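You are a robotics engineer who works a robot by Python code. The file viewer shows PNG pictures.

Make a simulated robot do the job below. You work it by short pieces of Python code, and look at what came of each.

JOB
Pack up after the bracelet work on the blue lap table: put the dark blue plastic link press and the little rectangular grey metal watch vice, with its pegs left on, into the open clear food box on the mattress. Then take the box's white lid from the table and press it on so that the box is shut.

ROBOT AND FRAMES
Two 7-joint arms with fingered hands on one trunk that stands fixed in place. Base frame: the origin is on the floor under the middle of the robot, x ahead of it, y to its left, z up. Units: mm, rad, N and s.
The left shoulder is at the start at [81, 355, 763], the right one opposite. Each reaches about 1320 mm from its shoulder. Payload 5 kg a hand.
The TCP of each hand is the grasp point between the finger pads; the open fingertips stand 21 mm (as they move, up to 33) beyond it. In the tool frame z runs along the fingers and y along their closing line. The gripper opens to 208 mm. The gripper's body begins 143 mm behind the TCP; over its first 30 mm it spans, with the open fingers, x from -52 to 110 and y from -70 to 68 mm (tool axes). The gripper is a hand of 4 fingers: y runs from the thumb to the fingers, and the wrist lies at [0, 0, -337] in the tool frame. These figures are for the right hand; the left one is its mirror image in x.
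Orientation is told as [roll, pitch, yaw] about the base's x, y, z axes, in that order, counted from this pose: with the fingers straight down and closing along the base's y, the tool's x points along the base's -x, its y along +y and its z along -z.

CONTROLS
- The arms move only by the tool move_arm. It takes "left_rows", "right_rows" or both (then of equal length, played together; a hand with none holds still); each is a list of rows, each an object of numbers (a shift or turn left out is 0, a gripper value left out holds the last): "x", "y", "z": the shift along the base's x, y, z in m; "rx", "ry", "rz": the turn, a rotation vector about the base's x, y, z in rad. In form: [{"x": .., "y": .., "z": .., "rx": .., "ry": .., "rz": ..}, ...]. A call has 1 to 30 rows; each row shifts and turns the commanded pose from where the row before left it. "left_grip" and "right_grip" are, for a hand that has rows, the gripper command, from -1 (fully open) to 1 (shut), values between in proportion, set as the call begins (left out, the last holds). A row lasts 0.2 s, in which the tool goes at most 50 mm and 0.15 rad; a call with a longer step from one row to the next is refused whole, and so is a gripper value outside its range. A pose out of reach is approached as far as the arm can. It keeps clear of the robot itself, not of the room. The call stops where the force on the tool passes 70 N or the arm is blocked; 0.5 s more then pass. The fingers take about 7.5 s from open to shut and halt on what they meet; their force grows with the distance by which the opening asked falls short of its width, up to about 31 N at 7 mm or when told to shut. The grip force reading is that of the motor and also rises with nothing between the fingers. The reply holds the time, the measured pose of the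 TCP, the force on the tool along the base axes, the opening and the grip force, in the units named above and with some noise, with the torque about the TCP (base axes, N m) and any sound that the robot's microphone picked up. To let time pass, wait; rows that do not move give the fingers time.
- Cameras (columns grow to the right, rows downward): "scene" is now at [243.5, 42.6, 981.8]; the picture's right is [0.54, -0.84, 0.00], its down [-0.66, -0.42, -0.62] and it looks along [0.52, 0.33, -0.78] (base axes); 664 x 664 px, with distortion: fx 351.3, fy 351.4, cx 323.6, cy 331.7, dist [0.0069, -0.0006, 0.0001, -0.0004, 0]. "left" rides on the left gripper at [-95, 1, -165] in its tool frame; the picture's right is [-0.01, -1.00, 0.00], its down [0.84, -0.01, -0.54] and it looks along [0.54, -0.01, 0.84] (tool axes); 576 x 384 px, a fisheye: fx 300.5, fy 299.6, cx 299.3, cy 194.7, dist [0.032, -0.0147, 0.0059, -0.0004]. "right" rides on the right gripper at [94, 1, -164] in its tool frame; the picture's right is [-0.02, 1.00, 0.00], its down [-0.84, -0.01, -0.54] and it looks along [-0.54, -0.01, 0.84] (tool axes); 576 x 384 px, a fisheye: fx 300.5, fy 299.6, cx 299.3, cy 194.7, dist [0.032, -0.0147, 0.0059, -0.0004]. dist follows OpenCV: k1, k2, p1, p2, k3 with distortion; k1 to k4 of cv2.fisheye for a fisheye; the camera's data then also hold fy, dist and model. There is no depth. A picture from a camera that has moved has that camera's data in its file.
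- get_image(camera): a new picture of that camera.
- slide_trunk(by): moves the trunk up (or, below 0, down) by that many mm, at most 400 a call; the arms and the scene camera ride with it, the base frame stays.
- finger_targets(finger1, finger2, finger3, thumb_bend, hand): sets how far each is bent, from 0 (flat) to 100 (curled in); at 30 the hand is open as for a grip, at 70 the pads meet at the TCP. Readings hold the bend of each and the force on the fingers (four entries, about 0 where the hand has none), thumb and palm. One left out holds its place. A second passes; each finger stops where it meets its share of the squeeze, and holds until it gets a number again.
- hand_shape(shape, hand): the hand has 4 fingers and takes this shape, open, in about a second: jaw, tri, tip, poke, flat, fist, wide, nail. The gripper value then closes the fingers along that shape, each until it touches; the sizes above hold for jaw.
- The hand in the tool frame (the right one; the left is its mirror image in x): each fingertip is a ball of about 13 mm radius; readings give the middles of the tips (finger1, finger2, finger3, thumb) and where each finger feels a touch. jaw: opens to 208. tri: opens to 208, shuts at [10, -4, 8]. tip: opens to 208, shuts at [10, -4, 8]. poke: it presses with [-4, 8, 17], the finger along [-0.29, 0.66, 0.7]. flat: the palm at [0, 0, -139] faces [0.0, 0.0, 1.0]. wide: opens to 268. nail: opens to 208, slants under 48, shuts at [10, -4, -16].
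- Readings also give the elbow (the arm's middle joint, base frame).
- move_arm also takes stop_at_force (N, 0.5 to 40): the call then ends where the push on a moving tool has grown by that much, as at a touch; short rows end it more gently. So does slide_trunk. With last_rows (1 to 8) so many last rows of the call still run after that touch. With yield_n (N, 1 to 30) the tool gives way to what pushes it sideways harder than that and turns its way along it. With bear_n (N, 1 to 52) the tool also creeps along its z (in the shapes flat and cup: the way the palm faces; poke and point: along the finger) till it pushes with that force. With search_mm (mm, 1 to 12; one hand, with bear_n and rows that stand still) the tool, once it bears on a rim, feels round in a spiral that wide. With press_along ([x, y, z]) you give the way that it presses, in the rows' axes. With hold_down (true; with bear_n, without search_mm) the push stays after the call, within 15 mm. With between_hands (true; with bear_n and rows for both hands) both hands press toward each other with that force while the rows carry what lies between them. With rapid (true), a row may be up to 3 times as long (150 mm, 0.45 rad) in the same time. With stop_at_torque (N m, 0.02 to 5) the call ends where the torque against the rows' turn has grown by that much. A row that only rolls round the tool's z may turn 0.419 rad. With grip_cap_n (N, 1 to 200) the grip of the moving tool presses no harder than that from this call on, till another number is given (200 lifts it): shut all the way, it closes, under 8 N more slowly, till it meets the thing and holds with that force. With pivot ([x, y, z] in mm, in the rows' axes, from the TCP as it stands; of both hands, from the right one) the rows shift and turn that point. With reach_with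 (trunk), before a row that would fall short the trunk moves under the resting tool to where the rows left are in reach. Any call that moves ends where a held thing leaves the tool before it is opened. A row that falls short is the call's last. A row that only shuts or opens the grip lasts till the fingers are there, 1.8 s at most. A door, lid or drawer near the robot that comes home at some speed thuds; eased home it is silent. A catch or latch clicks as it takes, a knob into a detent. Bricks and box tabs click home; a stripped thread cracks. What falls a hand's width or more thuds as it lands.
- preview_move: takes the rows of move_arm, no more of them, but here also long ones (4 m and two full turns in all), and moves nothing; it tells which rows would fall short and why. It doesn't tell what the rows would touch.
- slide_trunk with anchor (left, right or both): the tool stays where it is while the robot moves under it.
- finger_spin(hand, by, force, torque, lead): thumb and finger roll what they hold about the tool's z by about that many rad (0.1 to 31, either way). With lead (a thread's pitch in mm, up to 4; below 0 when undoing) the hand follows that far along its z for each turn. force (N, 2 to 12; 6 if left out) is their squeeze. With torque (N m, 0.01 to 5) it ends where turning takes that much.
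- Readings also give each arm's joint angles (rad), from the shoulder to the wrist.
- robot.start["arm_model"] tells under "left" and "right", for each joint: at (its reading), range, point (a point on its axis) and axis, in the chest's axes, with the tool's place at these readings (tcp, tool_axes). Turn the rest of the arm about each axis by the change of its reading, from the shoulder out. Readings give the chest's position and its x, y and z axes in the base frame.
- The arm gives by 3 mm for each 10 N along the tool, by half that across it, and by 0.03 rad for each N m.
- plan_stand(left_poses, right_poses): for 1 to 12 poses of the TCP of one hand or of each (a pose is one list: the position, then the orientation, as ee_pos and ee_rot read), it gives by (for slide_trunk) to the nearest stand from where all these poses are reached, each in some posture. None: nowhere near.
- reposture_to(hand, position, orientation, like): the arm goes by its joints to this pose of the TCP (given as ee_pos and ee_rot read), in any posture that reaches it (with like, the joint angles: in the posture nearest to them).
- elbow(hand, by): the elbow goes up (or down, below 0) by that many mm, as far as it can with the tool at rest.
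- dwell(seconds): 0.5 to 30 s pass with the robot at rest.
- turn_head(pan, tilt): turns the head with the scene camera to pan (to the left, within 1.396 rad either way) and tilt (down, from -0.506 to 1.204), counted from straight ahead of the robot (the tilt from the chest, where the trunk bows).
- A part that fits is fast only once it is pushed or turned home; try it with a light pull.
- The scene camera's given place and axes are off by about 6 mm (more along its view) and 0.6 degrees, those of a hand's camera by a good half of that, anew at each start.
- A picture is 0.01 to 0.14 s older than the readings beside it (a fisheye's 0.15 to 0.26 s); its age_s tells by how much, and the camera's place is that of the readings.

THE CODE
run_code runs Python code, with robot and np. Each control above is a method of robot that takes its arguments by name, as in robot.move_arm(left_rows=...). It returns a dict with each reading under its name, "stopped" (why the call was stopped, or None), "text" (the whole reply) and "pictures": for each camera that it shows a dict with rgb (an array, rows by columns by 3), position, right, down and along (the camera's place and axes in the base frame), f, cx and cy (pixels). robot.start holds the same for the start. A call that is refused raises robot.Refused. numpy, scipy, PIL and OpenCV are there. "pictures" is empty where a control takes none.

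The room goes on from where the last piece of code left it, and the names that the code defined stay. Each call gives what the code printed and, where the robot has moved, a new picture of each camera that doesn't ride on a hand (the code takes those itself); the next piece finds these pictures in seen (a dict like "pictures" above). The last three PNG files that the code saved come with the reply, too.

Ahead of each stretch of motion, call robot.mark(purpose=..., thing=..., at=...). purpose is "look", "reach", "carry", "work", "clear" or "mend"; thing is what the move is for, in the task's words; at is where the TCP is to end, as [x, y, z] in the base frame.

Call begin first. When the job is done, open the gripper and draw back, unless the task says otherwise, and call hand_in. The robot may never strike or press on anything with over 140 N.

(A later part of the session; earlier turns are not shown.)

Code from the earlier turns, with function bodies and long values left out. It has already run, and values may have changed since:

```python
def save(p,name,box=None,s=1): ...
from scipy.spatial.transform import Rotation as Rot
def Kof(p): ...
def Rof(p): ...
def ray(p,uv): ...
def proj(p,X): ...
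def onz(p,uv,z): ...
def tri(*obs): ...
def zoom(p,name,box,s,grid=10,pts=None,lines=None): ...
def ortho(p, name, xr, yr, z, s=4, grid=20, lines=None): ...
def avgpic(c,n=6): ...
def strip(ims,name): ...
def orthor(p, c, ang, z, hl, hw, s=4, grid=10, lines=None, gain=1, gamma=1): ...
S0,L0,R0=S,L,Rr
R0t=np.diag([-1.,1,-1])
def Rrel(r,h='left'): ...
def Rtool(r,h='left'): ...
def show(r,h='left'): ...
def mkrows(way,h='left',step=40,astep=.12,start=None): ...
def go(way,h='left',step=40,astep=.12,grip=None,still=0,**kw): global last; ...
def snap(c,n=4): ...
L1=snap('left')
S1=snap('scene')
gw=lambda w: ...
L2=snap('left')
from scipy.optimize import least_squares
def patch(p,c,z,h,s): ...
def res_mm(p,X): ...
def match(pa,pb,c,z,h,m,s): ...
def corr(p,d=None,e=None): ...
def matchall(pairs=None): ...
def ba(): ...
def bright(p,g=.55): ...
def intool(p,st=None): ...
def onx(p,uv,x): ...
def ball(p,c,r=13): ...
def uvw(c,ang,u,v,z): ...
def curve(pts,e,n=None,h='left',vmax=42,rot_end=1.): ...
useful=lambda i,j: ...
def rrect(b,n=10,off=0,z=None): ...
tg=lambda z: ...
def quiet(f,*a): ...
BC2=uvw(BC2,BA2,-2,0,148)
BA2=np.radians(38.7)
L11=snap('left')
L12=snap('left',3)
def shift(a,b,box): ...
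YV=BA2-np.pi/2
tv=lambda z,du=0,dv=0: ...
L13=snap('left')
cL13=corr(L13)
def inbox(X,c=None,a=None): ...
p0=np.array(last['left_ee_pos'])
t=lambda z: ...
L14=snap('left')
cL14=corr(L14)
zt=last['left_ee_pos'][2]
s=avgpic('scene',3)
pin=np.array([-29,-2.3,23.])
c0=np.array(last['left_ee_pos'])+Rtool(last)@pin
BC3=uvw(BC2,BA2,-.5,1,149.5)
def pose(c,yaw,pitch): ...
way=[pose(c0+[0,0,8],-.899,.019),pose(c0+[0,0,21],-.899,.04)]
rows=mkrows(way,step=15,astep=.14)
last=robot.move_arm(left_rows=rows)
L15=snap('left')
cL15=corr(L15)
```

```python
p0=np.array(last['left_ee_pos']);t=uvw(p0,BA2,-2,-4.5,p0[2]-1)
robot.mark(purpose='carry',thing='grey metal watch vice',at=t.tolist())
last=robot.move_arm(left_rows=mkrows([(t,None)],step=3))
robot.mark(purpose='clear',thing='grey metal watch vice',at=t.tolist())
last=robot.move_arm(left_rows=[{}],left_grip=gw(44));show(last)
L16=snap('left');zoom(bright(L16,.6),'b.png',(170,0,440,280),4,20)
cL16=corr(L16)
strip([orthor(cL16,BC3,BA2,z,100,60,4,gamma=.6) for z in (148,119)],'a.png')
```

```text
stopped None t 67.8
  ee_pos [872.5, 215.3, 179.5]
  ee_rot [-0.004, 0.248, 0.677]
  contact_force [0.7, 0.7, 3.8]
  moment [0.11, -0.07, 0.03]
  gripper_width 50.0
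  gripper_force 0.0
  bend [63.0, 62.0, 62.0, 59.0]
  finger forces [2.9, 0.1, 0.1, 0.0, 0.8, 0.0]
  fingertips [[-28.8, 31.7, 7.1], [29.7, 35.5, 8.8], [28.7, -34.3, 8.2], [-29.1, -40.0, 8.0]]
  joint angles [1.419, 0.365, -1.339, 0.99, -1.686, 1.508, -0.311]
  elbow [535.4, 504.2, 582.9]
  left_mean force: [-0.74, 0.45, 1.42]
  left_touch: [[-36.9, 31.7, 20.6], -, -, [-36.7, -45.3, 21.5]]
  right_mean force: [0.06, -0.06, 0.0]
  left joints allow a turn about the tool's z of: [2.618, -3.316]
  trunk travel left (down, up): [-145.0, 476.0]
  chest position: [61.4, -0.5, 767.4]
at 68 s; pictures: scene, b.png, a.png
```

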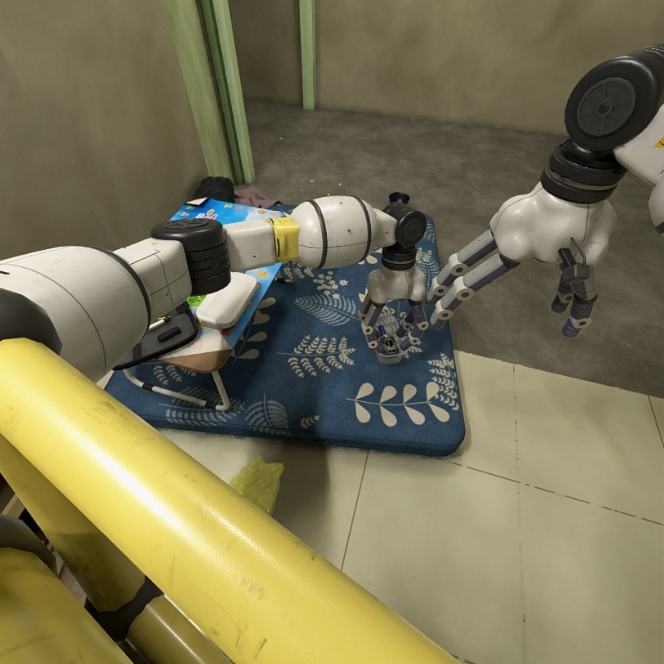

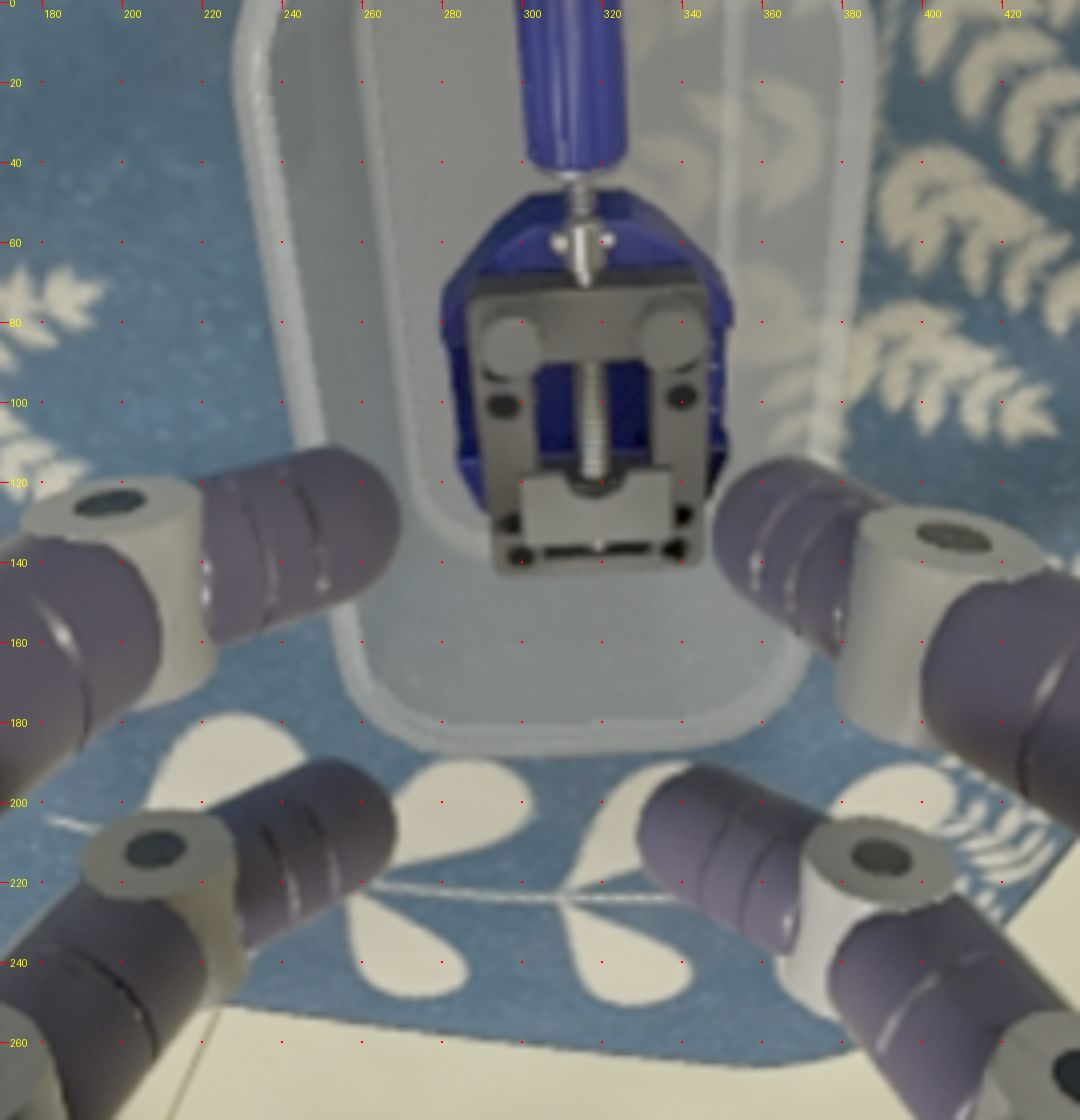

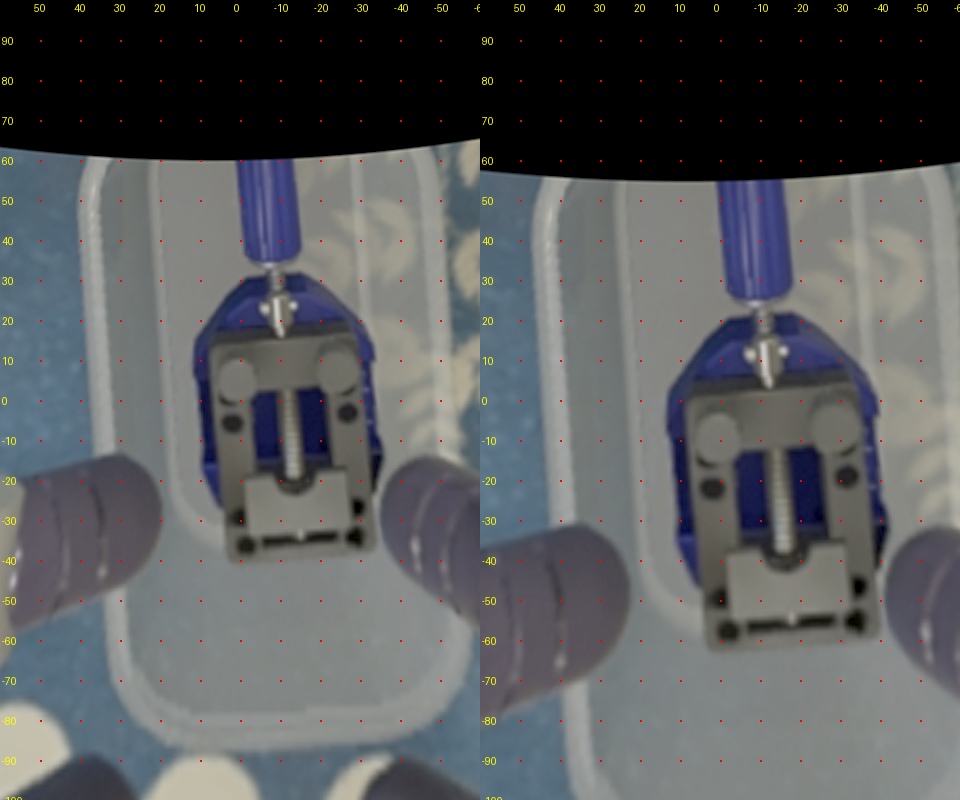

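```python
p0=np.array(last['left_ee_pos'])
robot.mark(purpose='clear',thing='open clear food box',at=[890,232,245])
go([(p0+[0,0,8],None),(p0+[2,2,24],(0,.2,.68)),((890,232,245),(0,0,.68))],step=22,astep=.1)
L17=snap('left');S17=avgpic('scene');R17=avgpic('right');S17['cam']='scene';R17['cam']='right'
matchall(useful);quiet(ba)
cL17=corr(L17)
strip([orthor(p,(912,236),np.radians(42),148,100,60,4,gamma=.7) for p in (cL17,corr(S17),corr(R17))],'a.png')
cL1=corr(L1);cL2=corr(L2);cS=corr(S1);cL0=corr(L0)
strip([orthor(p,(614,554),np.radians(14.5),z,115,85,3) for p,z in ((cS,378),(cL1,378),(cL2,378))],'b.png')
zoom(L1,'c.png',(150,160,300,300),7,20)
```

```text
stopped None t 69.4
  ee_pos [889.3, 232.0, 244.7]
  ee_rot [0.0, 0.008, 0.688]
  contact_force [0.7, -0.4, 0.2]
  moment [-0.03, 0.02, 0.01]
  gripper_width 43.2
  gripper_force 0.1
  bend [61.0, 62.0, 62.0, 62.0]
  finger forces [0.0, 0.0, 0.1, 0.1, 0.1, 0.1]
  fingertips [[-28.4, 34.9, 8.8], [28.2, 34.2, 8.7], [28.7, -34.3, 8.2], [-29.0, -35.5, 7.6]]
  joint angles [1.497, 0.443, -1.398, 1.248, -1.845, 1.511, -0.098]
  elbow [534.5, 540.4, 621.3]
  left joints allow a turn about the tool's z of: [2.793, -3.142]
  trunk travel left (down, up): [-145.0, 476.0]
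  chest position: [61.5, -0.4, 767.3]
 left [-9.015e-01  4.882e-01 -3.579e+00  5.000e-03 -1.700e-03 -3.000e-03]
planes [np.float64(359.93481409637263), np.float64(89.01949823772291)] [0.58522192 0.62027639]
23 left [-0.8157 -0.8658 -0.1886 -0.0019  0.0022  0.0012]
24 left [-0.383  -0.1205 -0.0068 -0.0048 -0.0015  0.001 ]
at 69 s; pictures: scene, a.png, b.png, c.png
```

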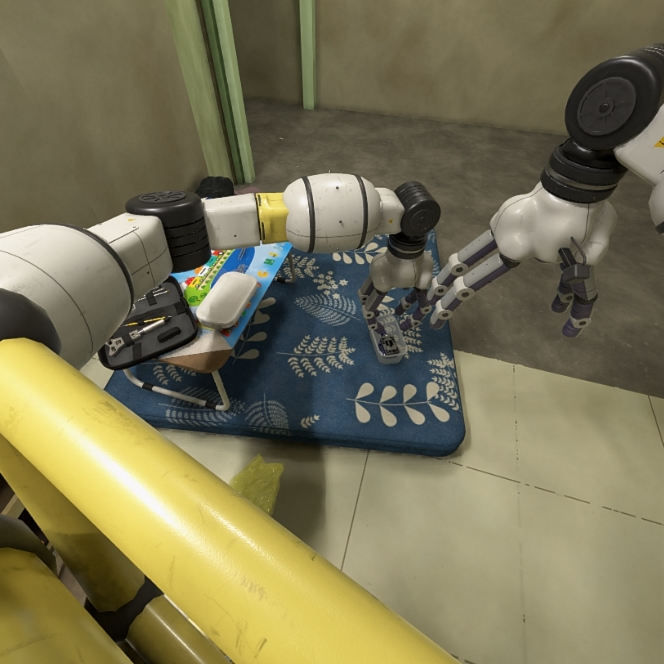

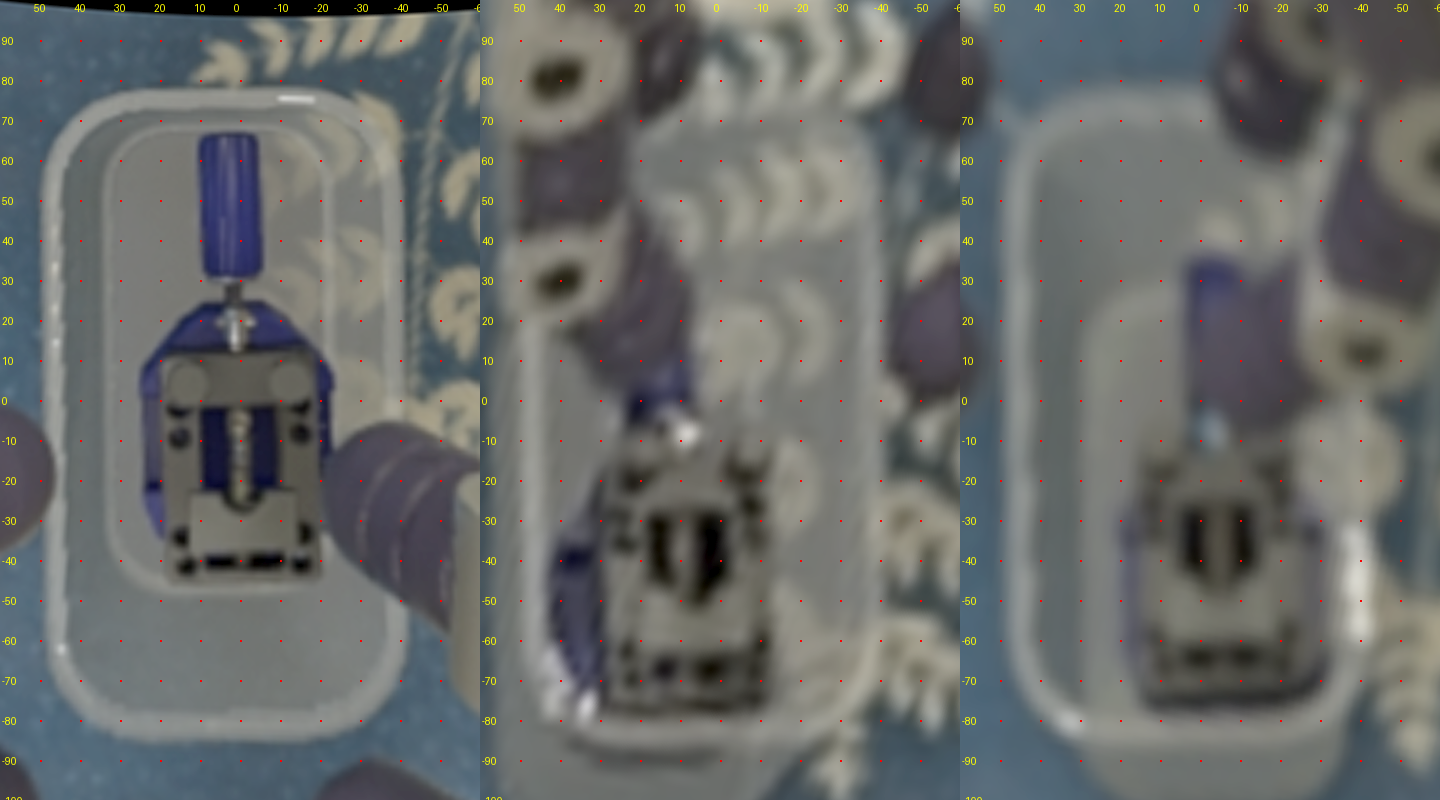

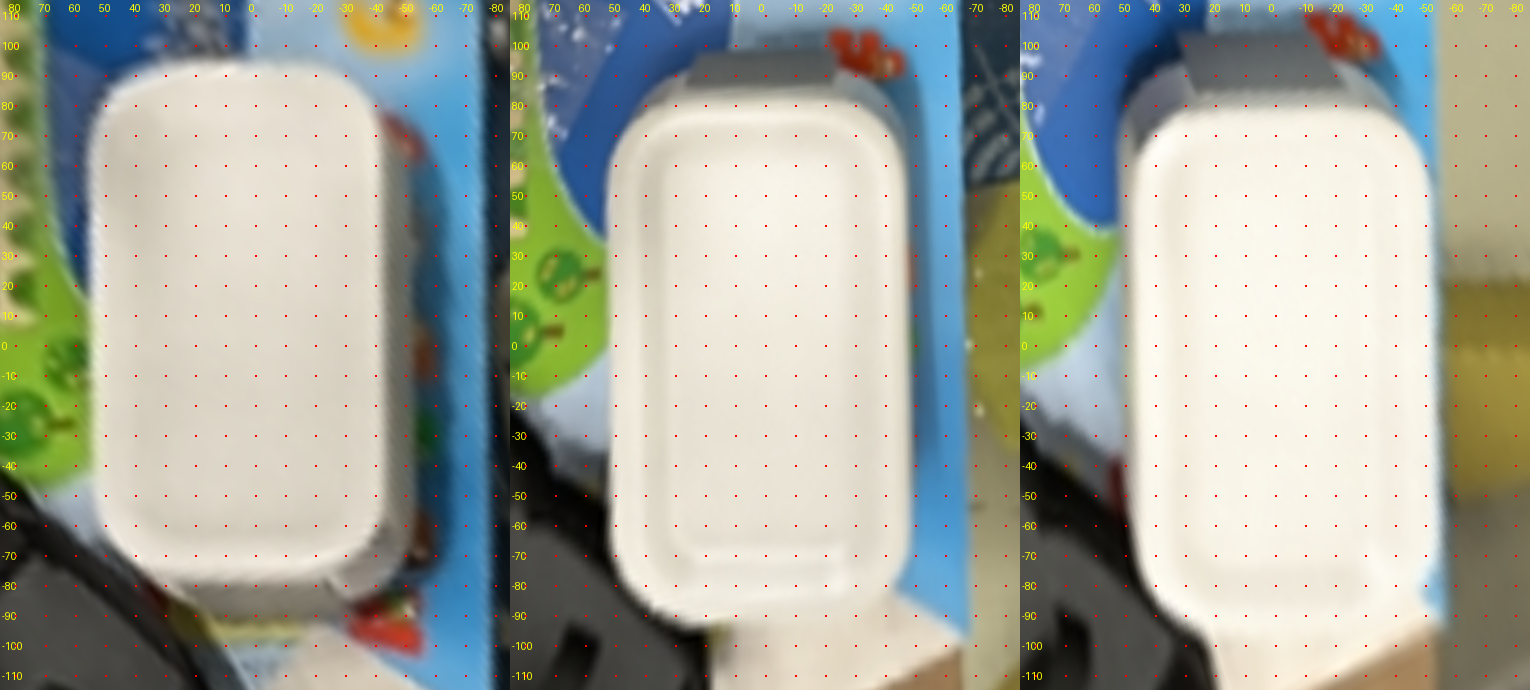

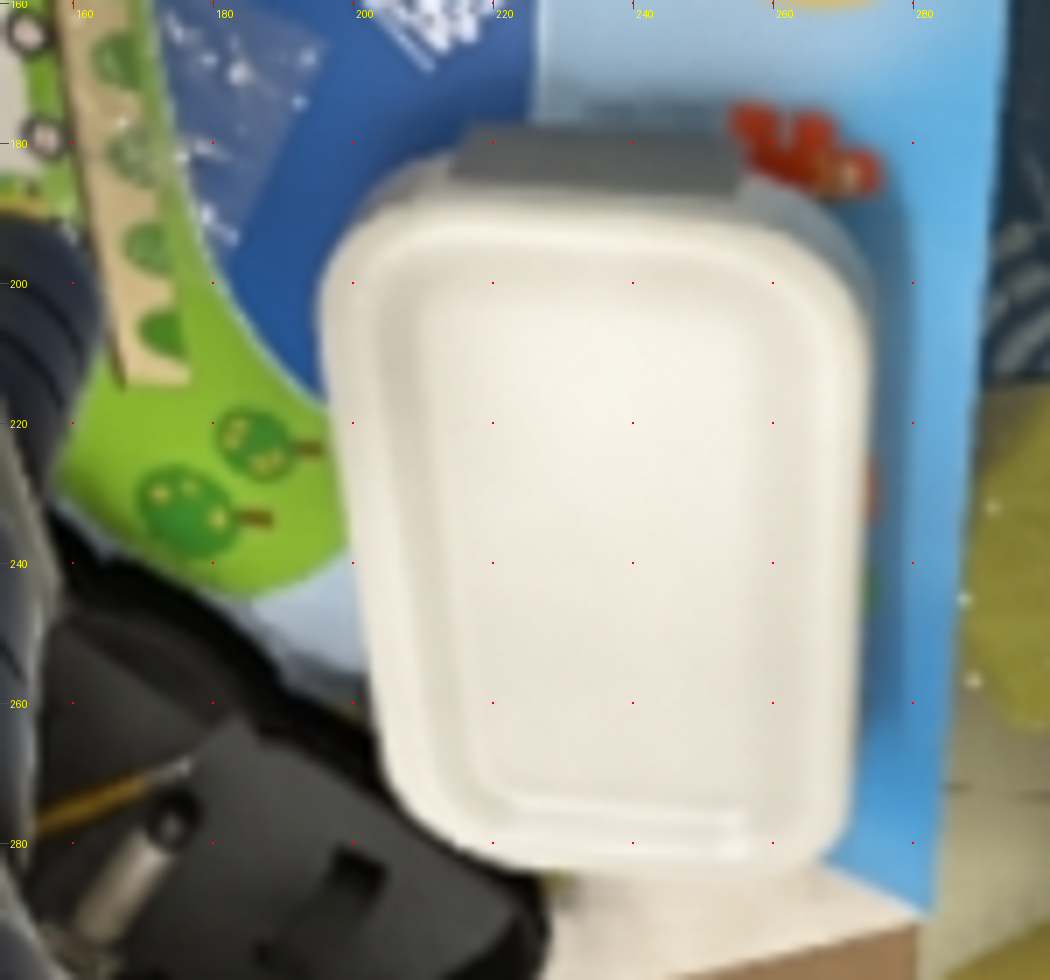

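```python
LC=uvw((614,554),np.radians(14.5),0,1,384);LA=np.radians(15)
t=uvw(LC,LA,13,0,425)
robot.mark(purpose='reach',thing="box's white lid",at=[float(t[0]),float(t[1]),386])
rows=curve([(850,275,370),(770,380,445),(680,495,445),t],(0,0,LA),vmax=40)
print(len(rows),robot.preview_move(left_rows=rows)['text'])
last=robot.move_arm(left_rows=rows,left_grip=gw(112));show(last)
L18=snap('left');save(L18,'a.png',None,2)
matchall(useful);quiet(ba)
cL18=corr(L18);cL1=corr(L1)
strip([orthor(p,LC,LA,z,115,110,3) for p,z in ((cL18,380),(cL1,380))],'b.png')
```

```text
16 every row is in reach
left fingertips at the last pose, as now bent (base frame): [[646.0, 600.0, 416.0], [590.0, 584.0, 415.0], [608.0, 518.0, 416.0], [664.0, 532.0, 416.0]]
stopped stopped in row 16 (left hand): the arm was blocked (upper arm on something outside); the commanded pose is now the measured one t 73.7
  ee_pos [665.9, 522.1, 437.6]
  ee_rot [-0.001, -0.009, 0.285]
  contact_force [0.4, -0.1, 0.5]
  moment [0.01, -0.02, 0.02]
  gripper_width 111.2
  gripper_force 0.0
  bend [48.0, 49.0, 49.0, 49.0]
  finger forces [0.0, 0.0, 0.1, 0.0, 0.0, 0.0]
  fingertips [[-29.2, 69.1, 8.5], [29.5, 67.8, 8.8], [29.2, -67.6, 8.0], [-29.3, -67.2, 8.0]]
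  joint angles [1.552, 1.19, -1.229, 1.97, -1.632, 1.693, -0.527]
  elbow [300.0, 813.1, 716.7]
  left joints allow a turn about the tool's z of: [2.443, -3.491]
  the left upper arm leant on something, up to 87 N
  trunk travel left (down, up): [-145.0, 476.0]
  chest position: [61.5, -0.4, 767.4]
  hardest press of base, trunk or arm so far: 31 N
  stops so far: 1
  stopped in row 16 (left hand): the arm was blocked (upper arm on something outside); the commanded pose is now the measured one
 left [-9.8900e-01  6.7980e-01 -3.4763e+00  5.0000e-03 -1.7000e-03 -2.7000e-03]
planes [np.float64(359.9807174286712), np.float64(89.07705759449512)] [0.5848018 0.6170051]
24 left [-0.344  -0.2834 -0.0648 -0.0047 -0.0017  0.001 ]
25 left [-2.1929e+00  1.0117e+00 -1.2900e-02  1.0000e-04  9.0000e-04 -5.0000e-04]
at 74 s; hardest press of base, trunk or arm so far: 31 N; pictures: scene, a.png, b.png
```

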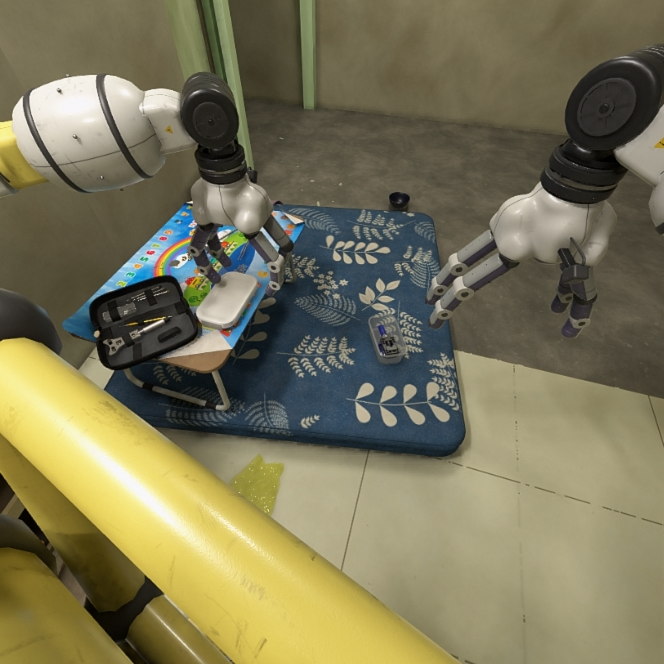

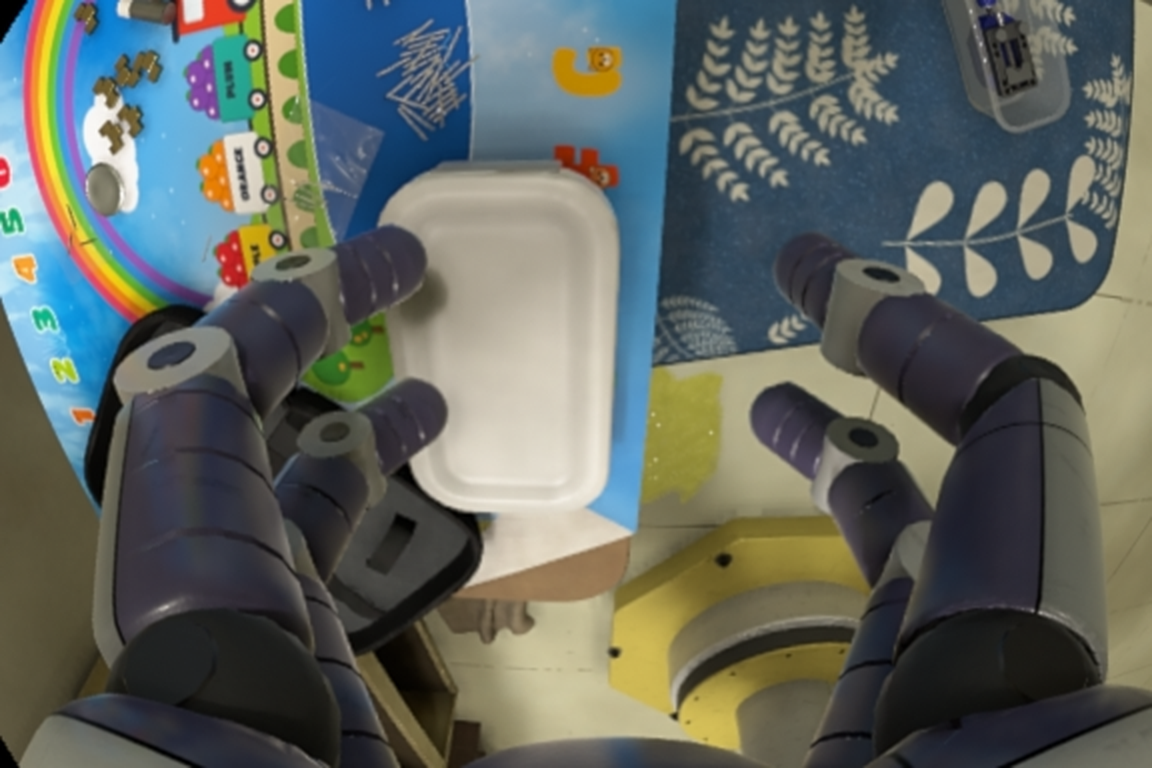

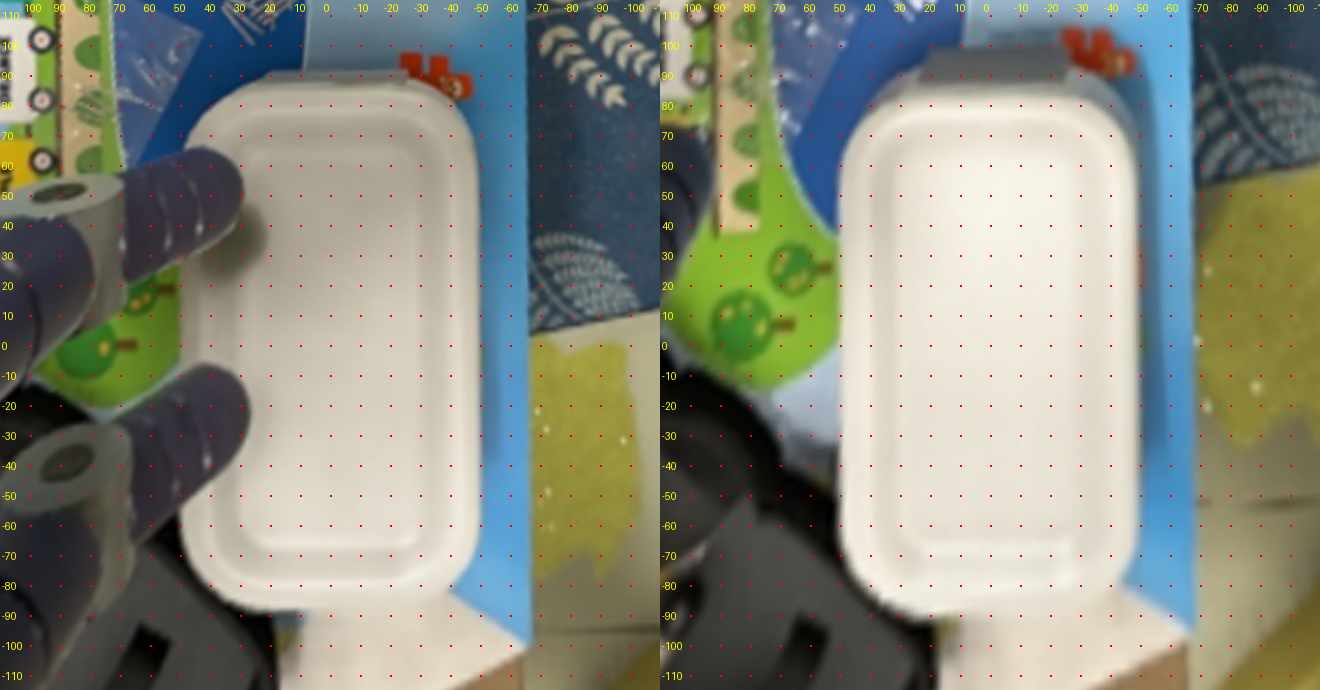

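```python
blocked=last
robot.mark(purpose='look',thing='obstacle beside the left upper arm',at=list(map(float,last['left_ee_pos'])))
last=robot.turn_head(pan=1.39,tilt=0.6);show(last)
Sx=avgpic('scene');Sx['cam']='scene';save(bright(Sx,.7),'a.png',None,1.7)
zoom(bright(L0,.5),'b.png',(140,260,340,384),5,20)
```

```text
stopped None t 75.3
  ee_pos [666.0, 522.1, 437.6]
  ee_rot [-0.001, -0.011, 0.285]
  contact_force [-0.2, -0.4, 0.5]
  moment [0.02, -0.01, 0.0]
  gripper_width 111.2
  gripper_force 0.1
  bend [48.0, 49.0, 49.0, 49.0]
  finger forces [0.0, 0.0, 0.0, 0.0, 0.1, 0.1]
  fingertips [[-29.2, 69.1, 8.5], [29.5, 67.8, 8.8], [29.2, -67.6, 8.0], [-29.3, -67.2, 8.0]]
  joint angles [1.552, 1.19, -1.229, 1.972, -1.632, 1.691, -0.525]
  elbow [299.8, 815.1, 717.7]
  trunk travel left (down, up): [-145.0, 476.0]
  chest position: [61.5, -0.4, 767.4]
  hardest press of base, trunk or arm so far: 31 N
  stops so far: 1
at 75 s; hardest press of base, trunk or arm so far: 31 N; pictures: scene, a.png, b.png
```

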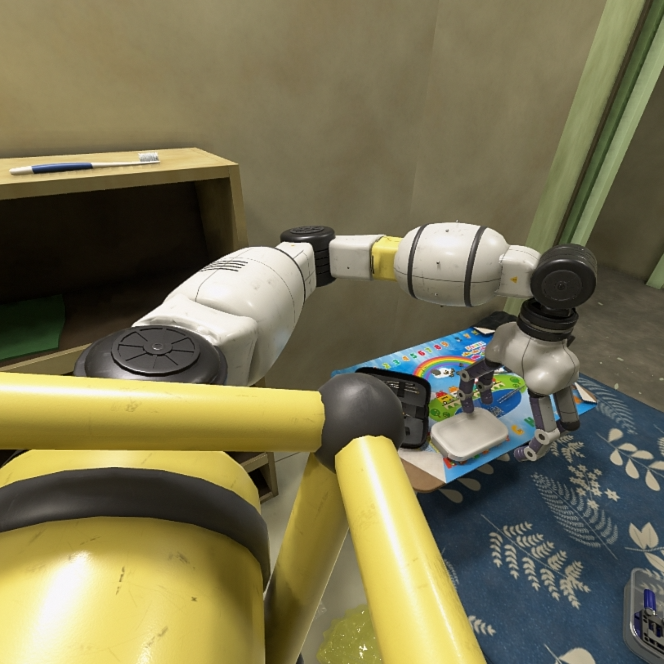

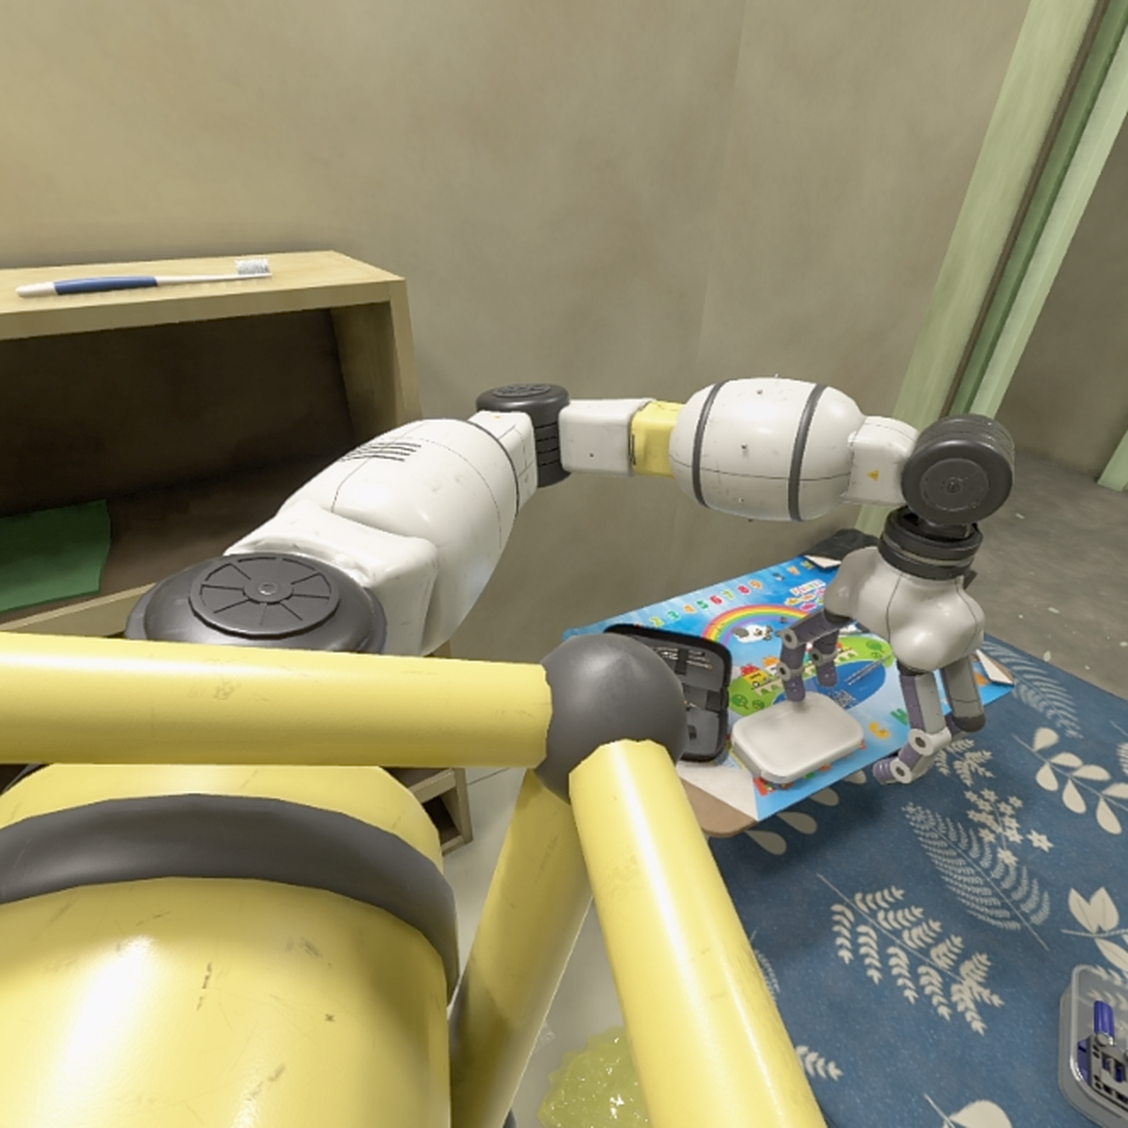

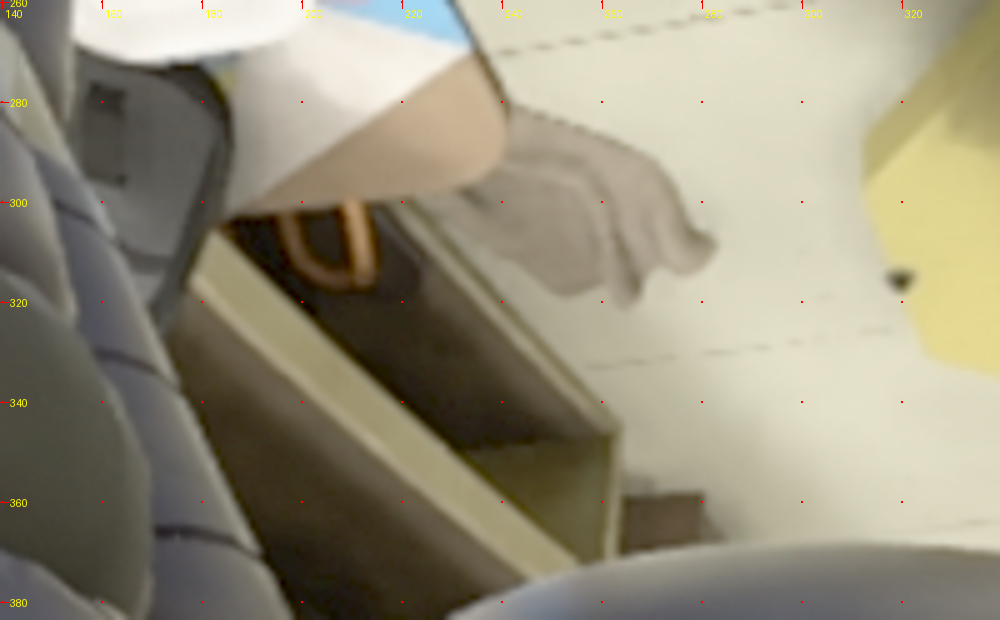

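```python
cSx=corr(Sx);print(cSx['position'])
foot=onz(cSx,(277.5,495),0);print('foot',foot)
d=ray(cSx,(239,164));tt=((foot-cSx['position'])[:2]@d[:2])/(d[:2]@d[:2]);top=cSx['position']+tt*d;print('top',top)
print('back',onz(cSx,(195,148),top[2]),'left',onz(cSx,(0,185),top[2]))
AM=robot.start['arm_model']['left']
def fk(q,st):
    C=np.array(st['chest axes']).T;o=np.array(st['chest position'])
    R=np.eye(3);t=np.zeros(3);pts=[]
    for i in range(7):
        p=np.array(AM['point'][i]);pts.append(R@p+t)
        Ri=Rot.from_rotvec(np.array(AM['axis'][i])*(q[i]-AM['at'][i])).as_matrix()
        t=R@(p-Ri@p)+t;R=R@Ri
    pts.append(R@np.array(AM['tcp'])+t)
    return np.array(pts)@C.T+o
print(fk(last['left_joint angles'],last).round())
lf=onz(cSx,(0,185),top[2]);e1=(lf-top)[:2];e1/=np.linalg.norm(e1);e2=np.array([e1[1],-e1[0]])
def dshelf(X):
    r=X[:,:2]-top[:2];a=np.maximum(0,-(r@e1));b=np.maximum(0,-(r@e2));c=np.maximum(0,X[:,2]-top[2]);return np.sqrt(a*a+b*b+c*c)
def clear(Sh,E):
    f=np.linspace(0,1,50)[:,None];dd=dshelf(Sh+(E-Sh)*f);return round(dd.min()),round(float(f[dd.argmin(),0]),2)
J=fk(last['left_joint angles'],last);Sh=J[1];print('now',clear(Sh,J[3]))
l1=np.linalg.norm(J[3]-J[1]);l2=np.linalg.norm(J[5]-J[3])
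for W in (J[5],np.array([627,558,722.])):
    ax=W-Sh;D=np.linalg.norm(ax);ax/=D;m=(l1*l1-l2*l2+D*D)/2/D;r=np.sqrt(l1*l1-m*m);hz=np.cross([0,0,1],ax);hz/=np.linalg.norm(hz);up=np.cross(ax,hz)
    for s in (-10,0,20,30,40,50,60):
        E=Sh+m*ax+r*(np.cos(np.radians(s))*hz+np.sin(np.radians(s))*up);print(s,E.round(),clear(Sh,E),'wrist bend',round(np.arccos(-(W-E)[2]/l2),2))
```

```text
[ 192.77977961   84.9683334  1012.09379464]
foot [1.67245859e+02 7.11460771e+02 1.13686838e-13]
top [172.1264898  711.62162687 920.32078787]
back [ 80.79144743 929.11239237 920.32078787] left [-106.89195454  598.31143402  920.32078787]
[[ 81. 268. 763.]
 [ 81. 355. 763.]
 [136. 497. 748.]
 [298. 815. 717.]
 [432. 739. 734.]
 [662. 520. 774.]
 [662. 520. 719.]
 [665. 520. 437.]]
now (70, 0.71)
-10 [299. 813. 702.] (71, 0.71) wrist bend 1.72
0 [296. 818. 769.] (68, 0.71) wrist bend 1.58
20 [300. 795. 901.] (78, 0.73) wrist bend 1.3
30 [307. 767. 962.] (92, 0.76) wrist bend 1.16
40 [ 317.  730. 1018.] (119, 0.76) wrist bend 1.03
50 [ 329.  684. 1065.] (160, 0.71) wrist bend 0.91
60 [ 343.  630. 1104.] (204, 0.67) wrist bend 0.8
-10 [245. 830. 672.] (30, 0.73) wrist bend 1.68
0 [247. 838. 740.] (30, 0.71) wrist bend 1.53
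20 [264. 819. 875.] (46, 0.73) wrist bend 1.24
30 [278. 793. 937.] (64, 0.76) wrist bend 1.1
40 [296. 757. 993.] (90, 0.76) wrist bend 0.96
50 [ 316.  713. 1041.] (133, 0.73) wrist bend 0.83
60 [ 338.  661. 1081.] (180, 0.69) wrist bend 0.71
at 75 s; hardest press of base, trunk or arm so far: 31 N; pictures: none, as the robot has not moved
```

```python
def shelfclear(st=None):
    st=st or last;J=fk(st['left_joint angles'],st);return clear(J[1],J[3])[0]-70
robot.mark(purpose='mend',thing='left elbow, clear of the shelf',at=[690,512,440])
last=robot.move_arm(left_rows=mkrows([((690,512,440),(0,0,LA))],step=10));print(last['stopped'],last['left_elbow'],shelfclear())
if last['stopped'] is None and shelfclear()>10:
    last=robot.elbow(hand='left',by=370);show(last);print(shelfclear())
```

```text
None [324.1, 801.5, 712.3] 21
stopped None t 79.7
  ee_pos [690.7, 511.6, 439.2]
  ee_rot [0.001, 0.003, 0.26]
  contact_force [-0.5, -0.2, -0.5]
  moment [0.02, 0.02, -0.02]
  gripper_width 111.2
  gripper_force 0.1
  bend [48.0, 49.0, 49.0, 49.0]
  finger forces [0.0, 0.0, 0.1, 0.2, 0.1, 0.0]
  fingertips [[-29.2, 69.1, 8.5], [29.5, 67.8, 8.8], [29.2, -67.6, 8.0], [-29.3, -67.2, 8.0]]
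  joint angles [2.58, 0.942, -2.557, 1.906, -1.248, 1.152, -0.634]
  elbow [330.8, 754.5, 959.1]
  left hand out of reach, approached as far as the arm can: row 1
  trunk travel left (down, up): [-145.0, 476.0]
  chest position: [61.6, -0.4, 767.2]
  hardest press of base, trunk or arm so far: 31 N
  stops so far: 1
42
at 80 s; hardest press of base, trunk or arm so far: 31 N; pictures: scene
```

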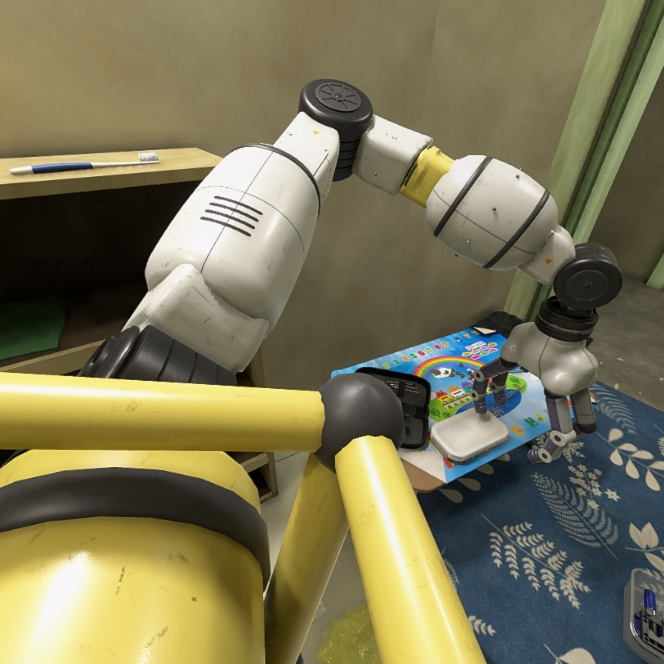

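```python
def fkR(q,C,o):
    R=np.eye(3);t=np.zeros(3);pts=[]
    for i in range(7):
        p=np.array(AM['point'][i]);pts.append(R@p+t)
        Ri=Rot.from_rotvec(np.array(AM['axis'][i])*(q[i]-AM['at'][i])).as_matrix()
        t=R@(p-Ri@p)+t;R=R@Ri
    pts.append(R@np.array(AM['tcp'])+t)
    return np.array(pts)@C.T+o, C@R@np.array(AM['tool_axes']).T
Cn=np.array(last['chest axes']).T;on=np.array(last['chest position'])
def ik(pos,e,j3,C=Cn,o=on):
    Rd=Rot.from_euler('xyz',e).as_matrix()@R0t;q0=np.array(last['left_joint angles'])
    def f(q):
        J,R=fkR(q,C,o);return np.r_[J[-1]-pos,300*Rot.from_matrix(R@Rd.T).as_rotvec(),300*(q[2]-j3)]
    r=least_squares(f,q0);J,_=fkR(r.x,C,o);return r.x.round(2),J[3].round(),clear(J[1],J[3])[0]-70
for j3 in (-2.5,-2.0,-1.3):
    print('j3',j3)
    for u,pt,rl in [(13,0,0),(28,0,0),(28,.05,.03),(-15,.3,0),(-13,.4,0),(-12,.5,0)]:
        print(' ',u,pt,rl,*ik(uvw(LC,LA,u,0,386+29*pt),(rl,pt,LA),j3))
    for dz in (100,200,300):
        print('  trunk',dz,*ik(uvw(LC,LA,20,0,386),(0,0,LA),j3,np.eye(3),np.array([0,0,767.5+dz])))
```

```text
j3 -2.5
  13 0 0 [ 2.52  1.18 -2.5   2.02 -1.46  1.23 -0.6 ] [264. 818. 878.] -24
  28 0 0 [ 2.51  1.16 -2.5   1.99 -1.44  1.21 -0.63] [274. 812. 883.] -15
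  28 0.05 0.03 [ 2.49  1.11 -2.5   1.95 -1.38  1.24 -0.65] [293. 801. 894.] 1
  -15 0.3 0 [ 2.45  1.06 -2.5   1.84 -1.13  1.37 -0.79] [315. 789. 898.] 19
  -13 0.4 0 [ 2.41  1.   -2.5   1.74 -1.03  1.42 -0.86] [340. 773. 901.] 40
  -12 0.5 0 [ 2.36  0.95 -2.5   1.65 -0.94  1.49 -0.93] [365. 757. 900.] 61
  trunk 100 [ 2.03  1.01 -2.5   1.82 -1.44  1.01 -0.65] [293. 775. 970.] 1
  trunk 200 [ 1.85  0.95 -2.5   1.74 -1.5   0.86 -0.63] [ 330.  757. 1027.] 63
  trunk 300 [ 1.68  0.87 -2.5   1.61 -1.51  0.72 -0.62] [ 368.  730. 1075.] 131
j3 -2.0
  13 0 0 [ 2.12  1.29 -2.    2.02 -1.56  1.41 -0.59] [252. 835. 799.] -36
  28 0 0 [ 2.11  1.27 -2.    1.99 -1.55  1.4  -0.61] [261. 832. 801.] -29
  28 0.05 0.03 [ 2.11  1.23 -2.    1.95 -1.51  1.45 -0.62] [279. 824. 806.] -15
  -15 0.3 0 [ 2.09  1.19 -2.    1.84 -1.29  1.57 -0.71] [298. 815. 807.] 0
  -13 0.4 0 [ 2.06  1.14 -2.    1.74 -1.21  1.63 -0.76] [321. 804. 807.] 18
  -12 0.5 0 [ 2.04  1.09 -2.    1.65 -1.14  1.69 -0.81] [344. 791. 805.] 36
  trunk 100 [ 1.68  1.15 -2.    1.82 -1.61  1.24 -0.64] [261. 806. 878.] -36
  trunk 200 [ 1.52  1.09 -2.    1.74 -1.68  1.11 -0.64] [283. 792. 938.] -11
  trunk 300 [ 1.36  1.02 -2.    1.61 -1.73  0.98 -0.64] [307. 771. 992.] 48
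j3 -1.3
  13 0 0 [ 1.51  1.3  -1.3   2.02 -1.65  1.58 -0.6 ] [245. 837. 721.] -41
  28 0 0 [ 1.51  1.28 -1.3   1.99 -1.66  1.59 -0.62] [255. 833. 719.] -34
  28 0.05 0.03 [ 1.52  1.25 -1.3   1.95 -1.64  1.65 -0.62] [272. 826. 715.] -20
  -15 0.3 0 [ 1.52  1.21 -1.3   1.84 -1.44  1.78 -0.67] [290. 818. 710.] -6
  -13 0.4 0 [ 1.52  1.16 -1.3   1.74 -1.38  1.86 -0.69] [311. 807. 703.] 11
  -12 0.5 0 [ 1.52  1.11 -1.3   1.65 -1.33  1.93 -0.72] [332. 795. 696.] 27
  trunk 100 [ 1.12  1.16 -1.3   1.82 -1.77  1.48 -0.67] [236. 809. 775.] -54
  trunk 200 [ 0.98  1.11 -1.3   1.74 -1.86  1.36 -0.69] [240. 797. 833.] -47
  trunk 300 [ 0.86  1.04 -1.3   1.61 -1.94  1.24 -0.72] [247. 776. 887.] -35
at 80 s; hardest press of base, trunk or arm so far: 31 N; pictures: none, as the robot has not moved
```

```python
pin=np.array([-29,0,9.])
BC4=uvw((912,236),np.radians(42),-3.5,3.3,150);BA4=np.radians(42.6)
PT=.5
w=[pose(uvw(LC,LA,0,0,410),LA,PT),pose(uvw(LC,LA,0,0,377),LA,PT),pose(uvw(LC,LA,20,-30,430),LA,PT),pose((830,320,400),.5,PT),pose(uvw(BC4,BA4,0,0,190),BA4,PT),pose(uvw(BC4,BA4,0,0,144),BA4,PT),pose(uvw(BC4,BA4,0,0,134),BA4,PT)]
print(robot.preview_move(left_rows=mkrows(w,step=1000,astep=3))['text'])
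for q,R in w: print(q.round(),*ik(q,R.as_euler('xyz'),-2.5),ik(q,R.as_euler('xyz'),-1.3)[2])
cL18=corr(L18);cL11=corr(L11)
zoom(L18,'a.png',(180,65,325,270),6,10);zoom(L11,'b.png',(240,285,345,375),10,10);zoom(Sx,'c.png',(420,395,520,475),11,10)
```

```text
every row is in reach
left fingertips at the last pose, as now bent (base frame): [[859.0, 287.0, 135.0], [822.0, 251.0, 162.0], [914.0, 151.0, 162.0], [952.0, 186.0, 135.0]]
[593. 549. 432.] [ 2.42  0.97 -2.5   1.68 -0.93  1.53 -0.9 ] [350. 763. 911.] 50 23
[593. 549. 399.] [ 2.37  0.97 -2.5   1.67 -0.95  1.48 -0.91] [359. 761. 898.] 56 22
[620. 526. 452.] [ 2.42  0.89 -2.5   1.63 -0.86  1.53 -0.91] [376. 737. 930.] 76 48
[811. 310. 422.] [ 2.18  0.38 -2.5   1.1  -0.46  1.45 -0.8 ] [542. 522. 906.] 226 203
[892. 222. 212.] [ 1.76  0.13 -2.5   0.54 -0.32  1.4  -0.74] [586. 401. 703.] 226 226
[892. 222. 166.] [ 1.64  0.08 -2.5   0.37 -0.31  1.45 -0.79] [578. 374. 646.] 226 226
[892. 222. 156.] [ 1.61  0.06 -2.5   0.29 -0.31  1.47 -0.8 ] [574. 364. 627.] 226 226
at 80 s; hardest press of base, trunk or arm so far: 31 N; pictures: scene, a.png, b.png, c.png
```

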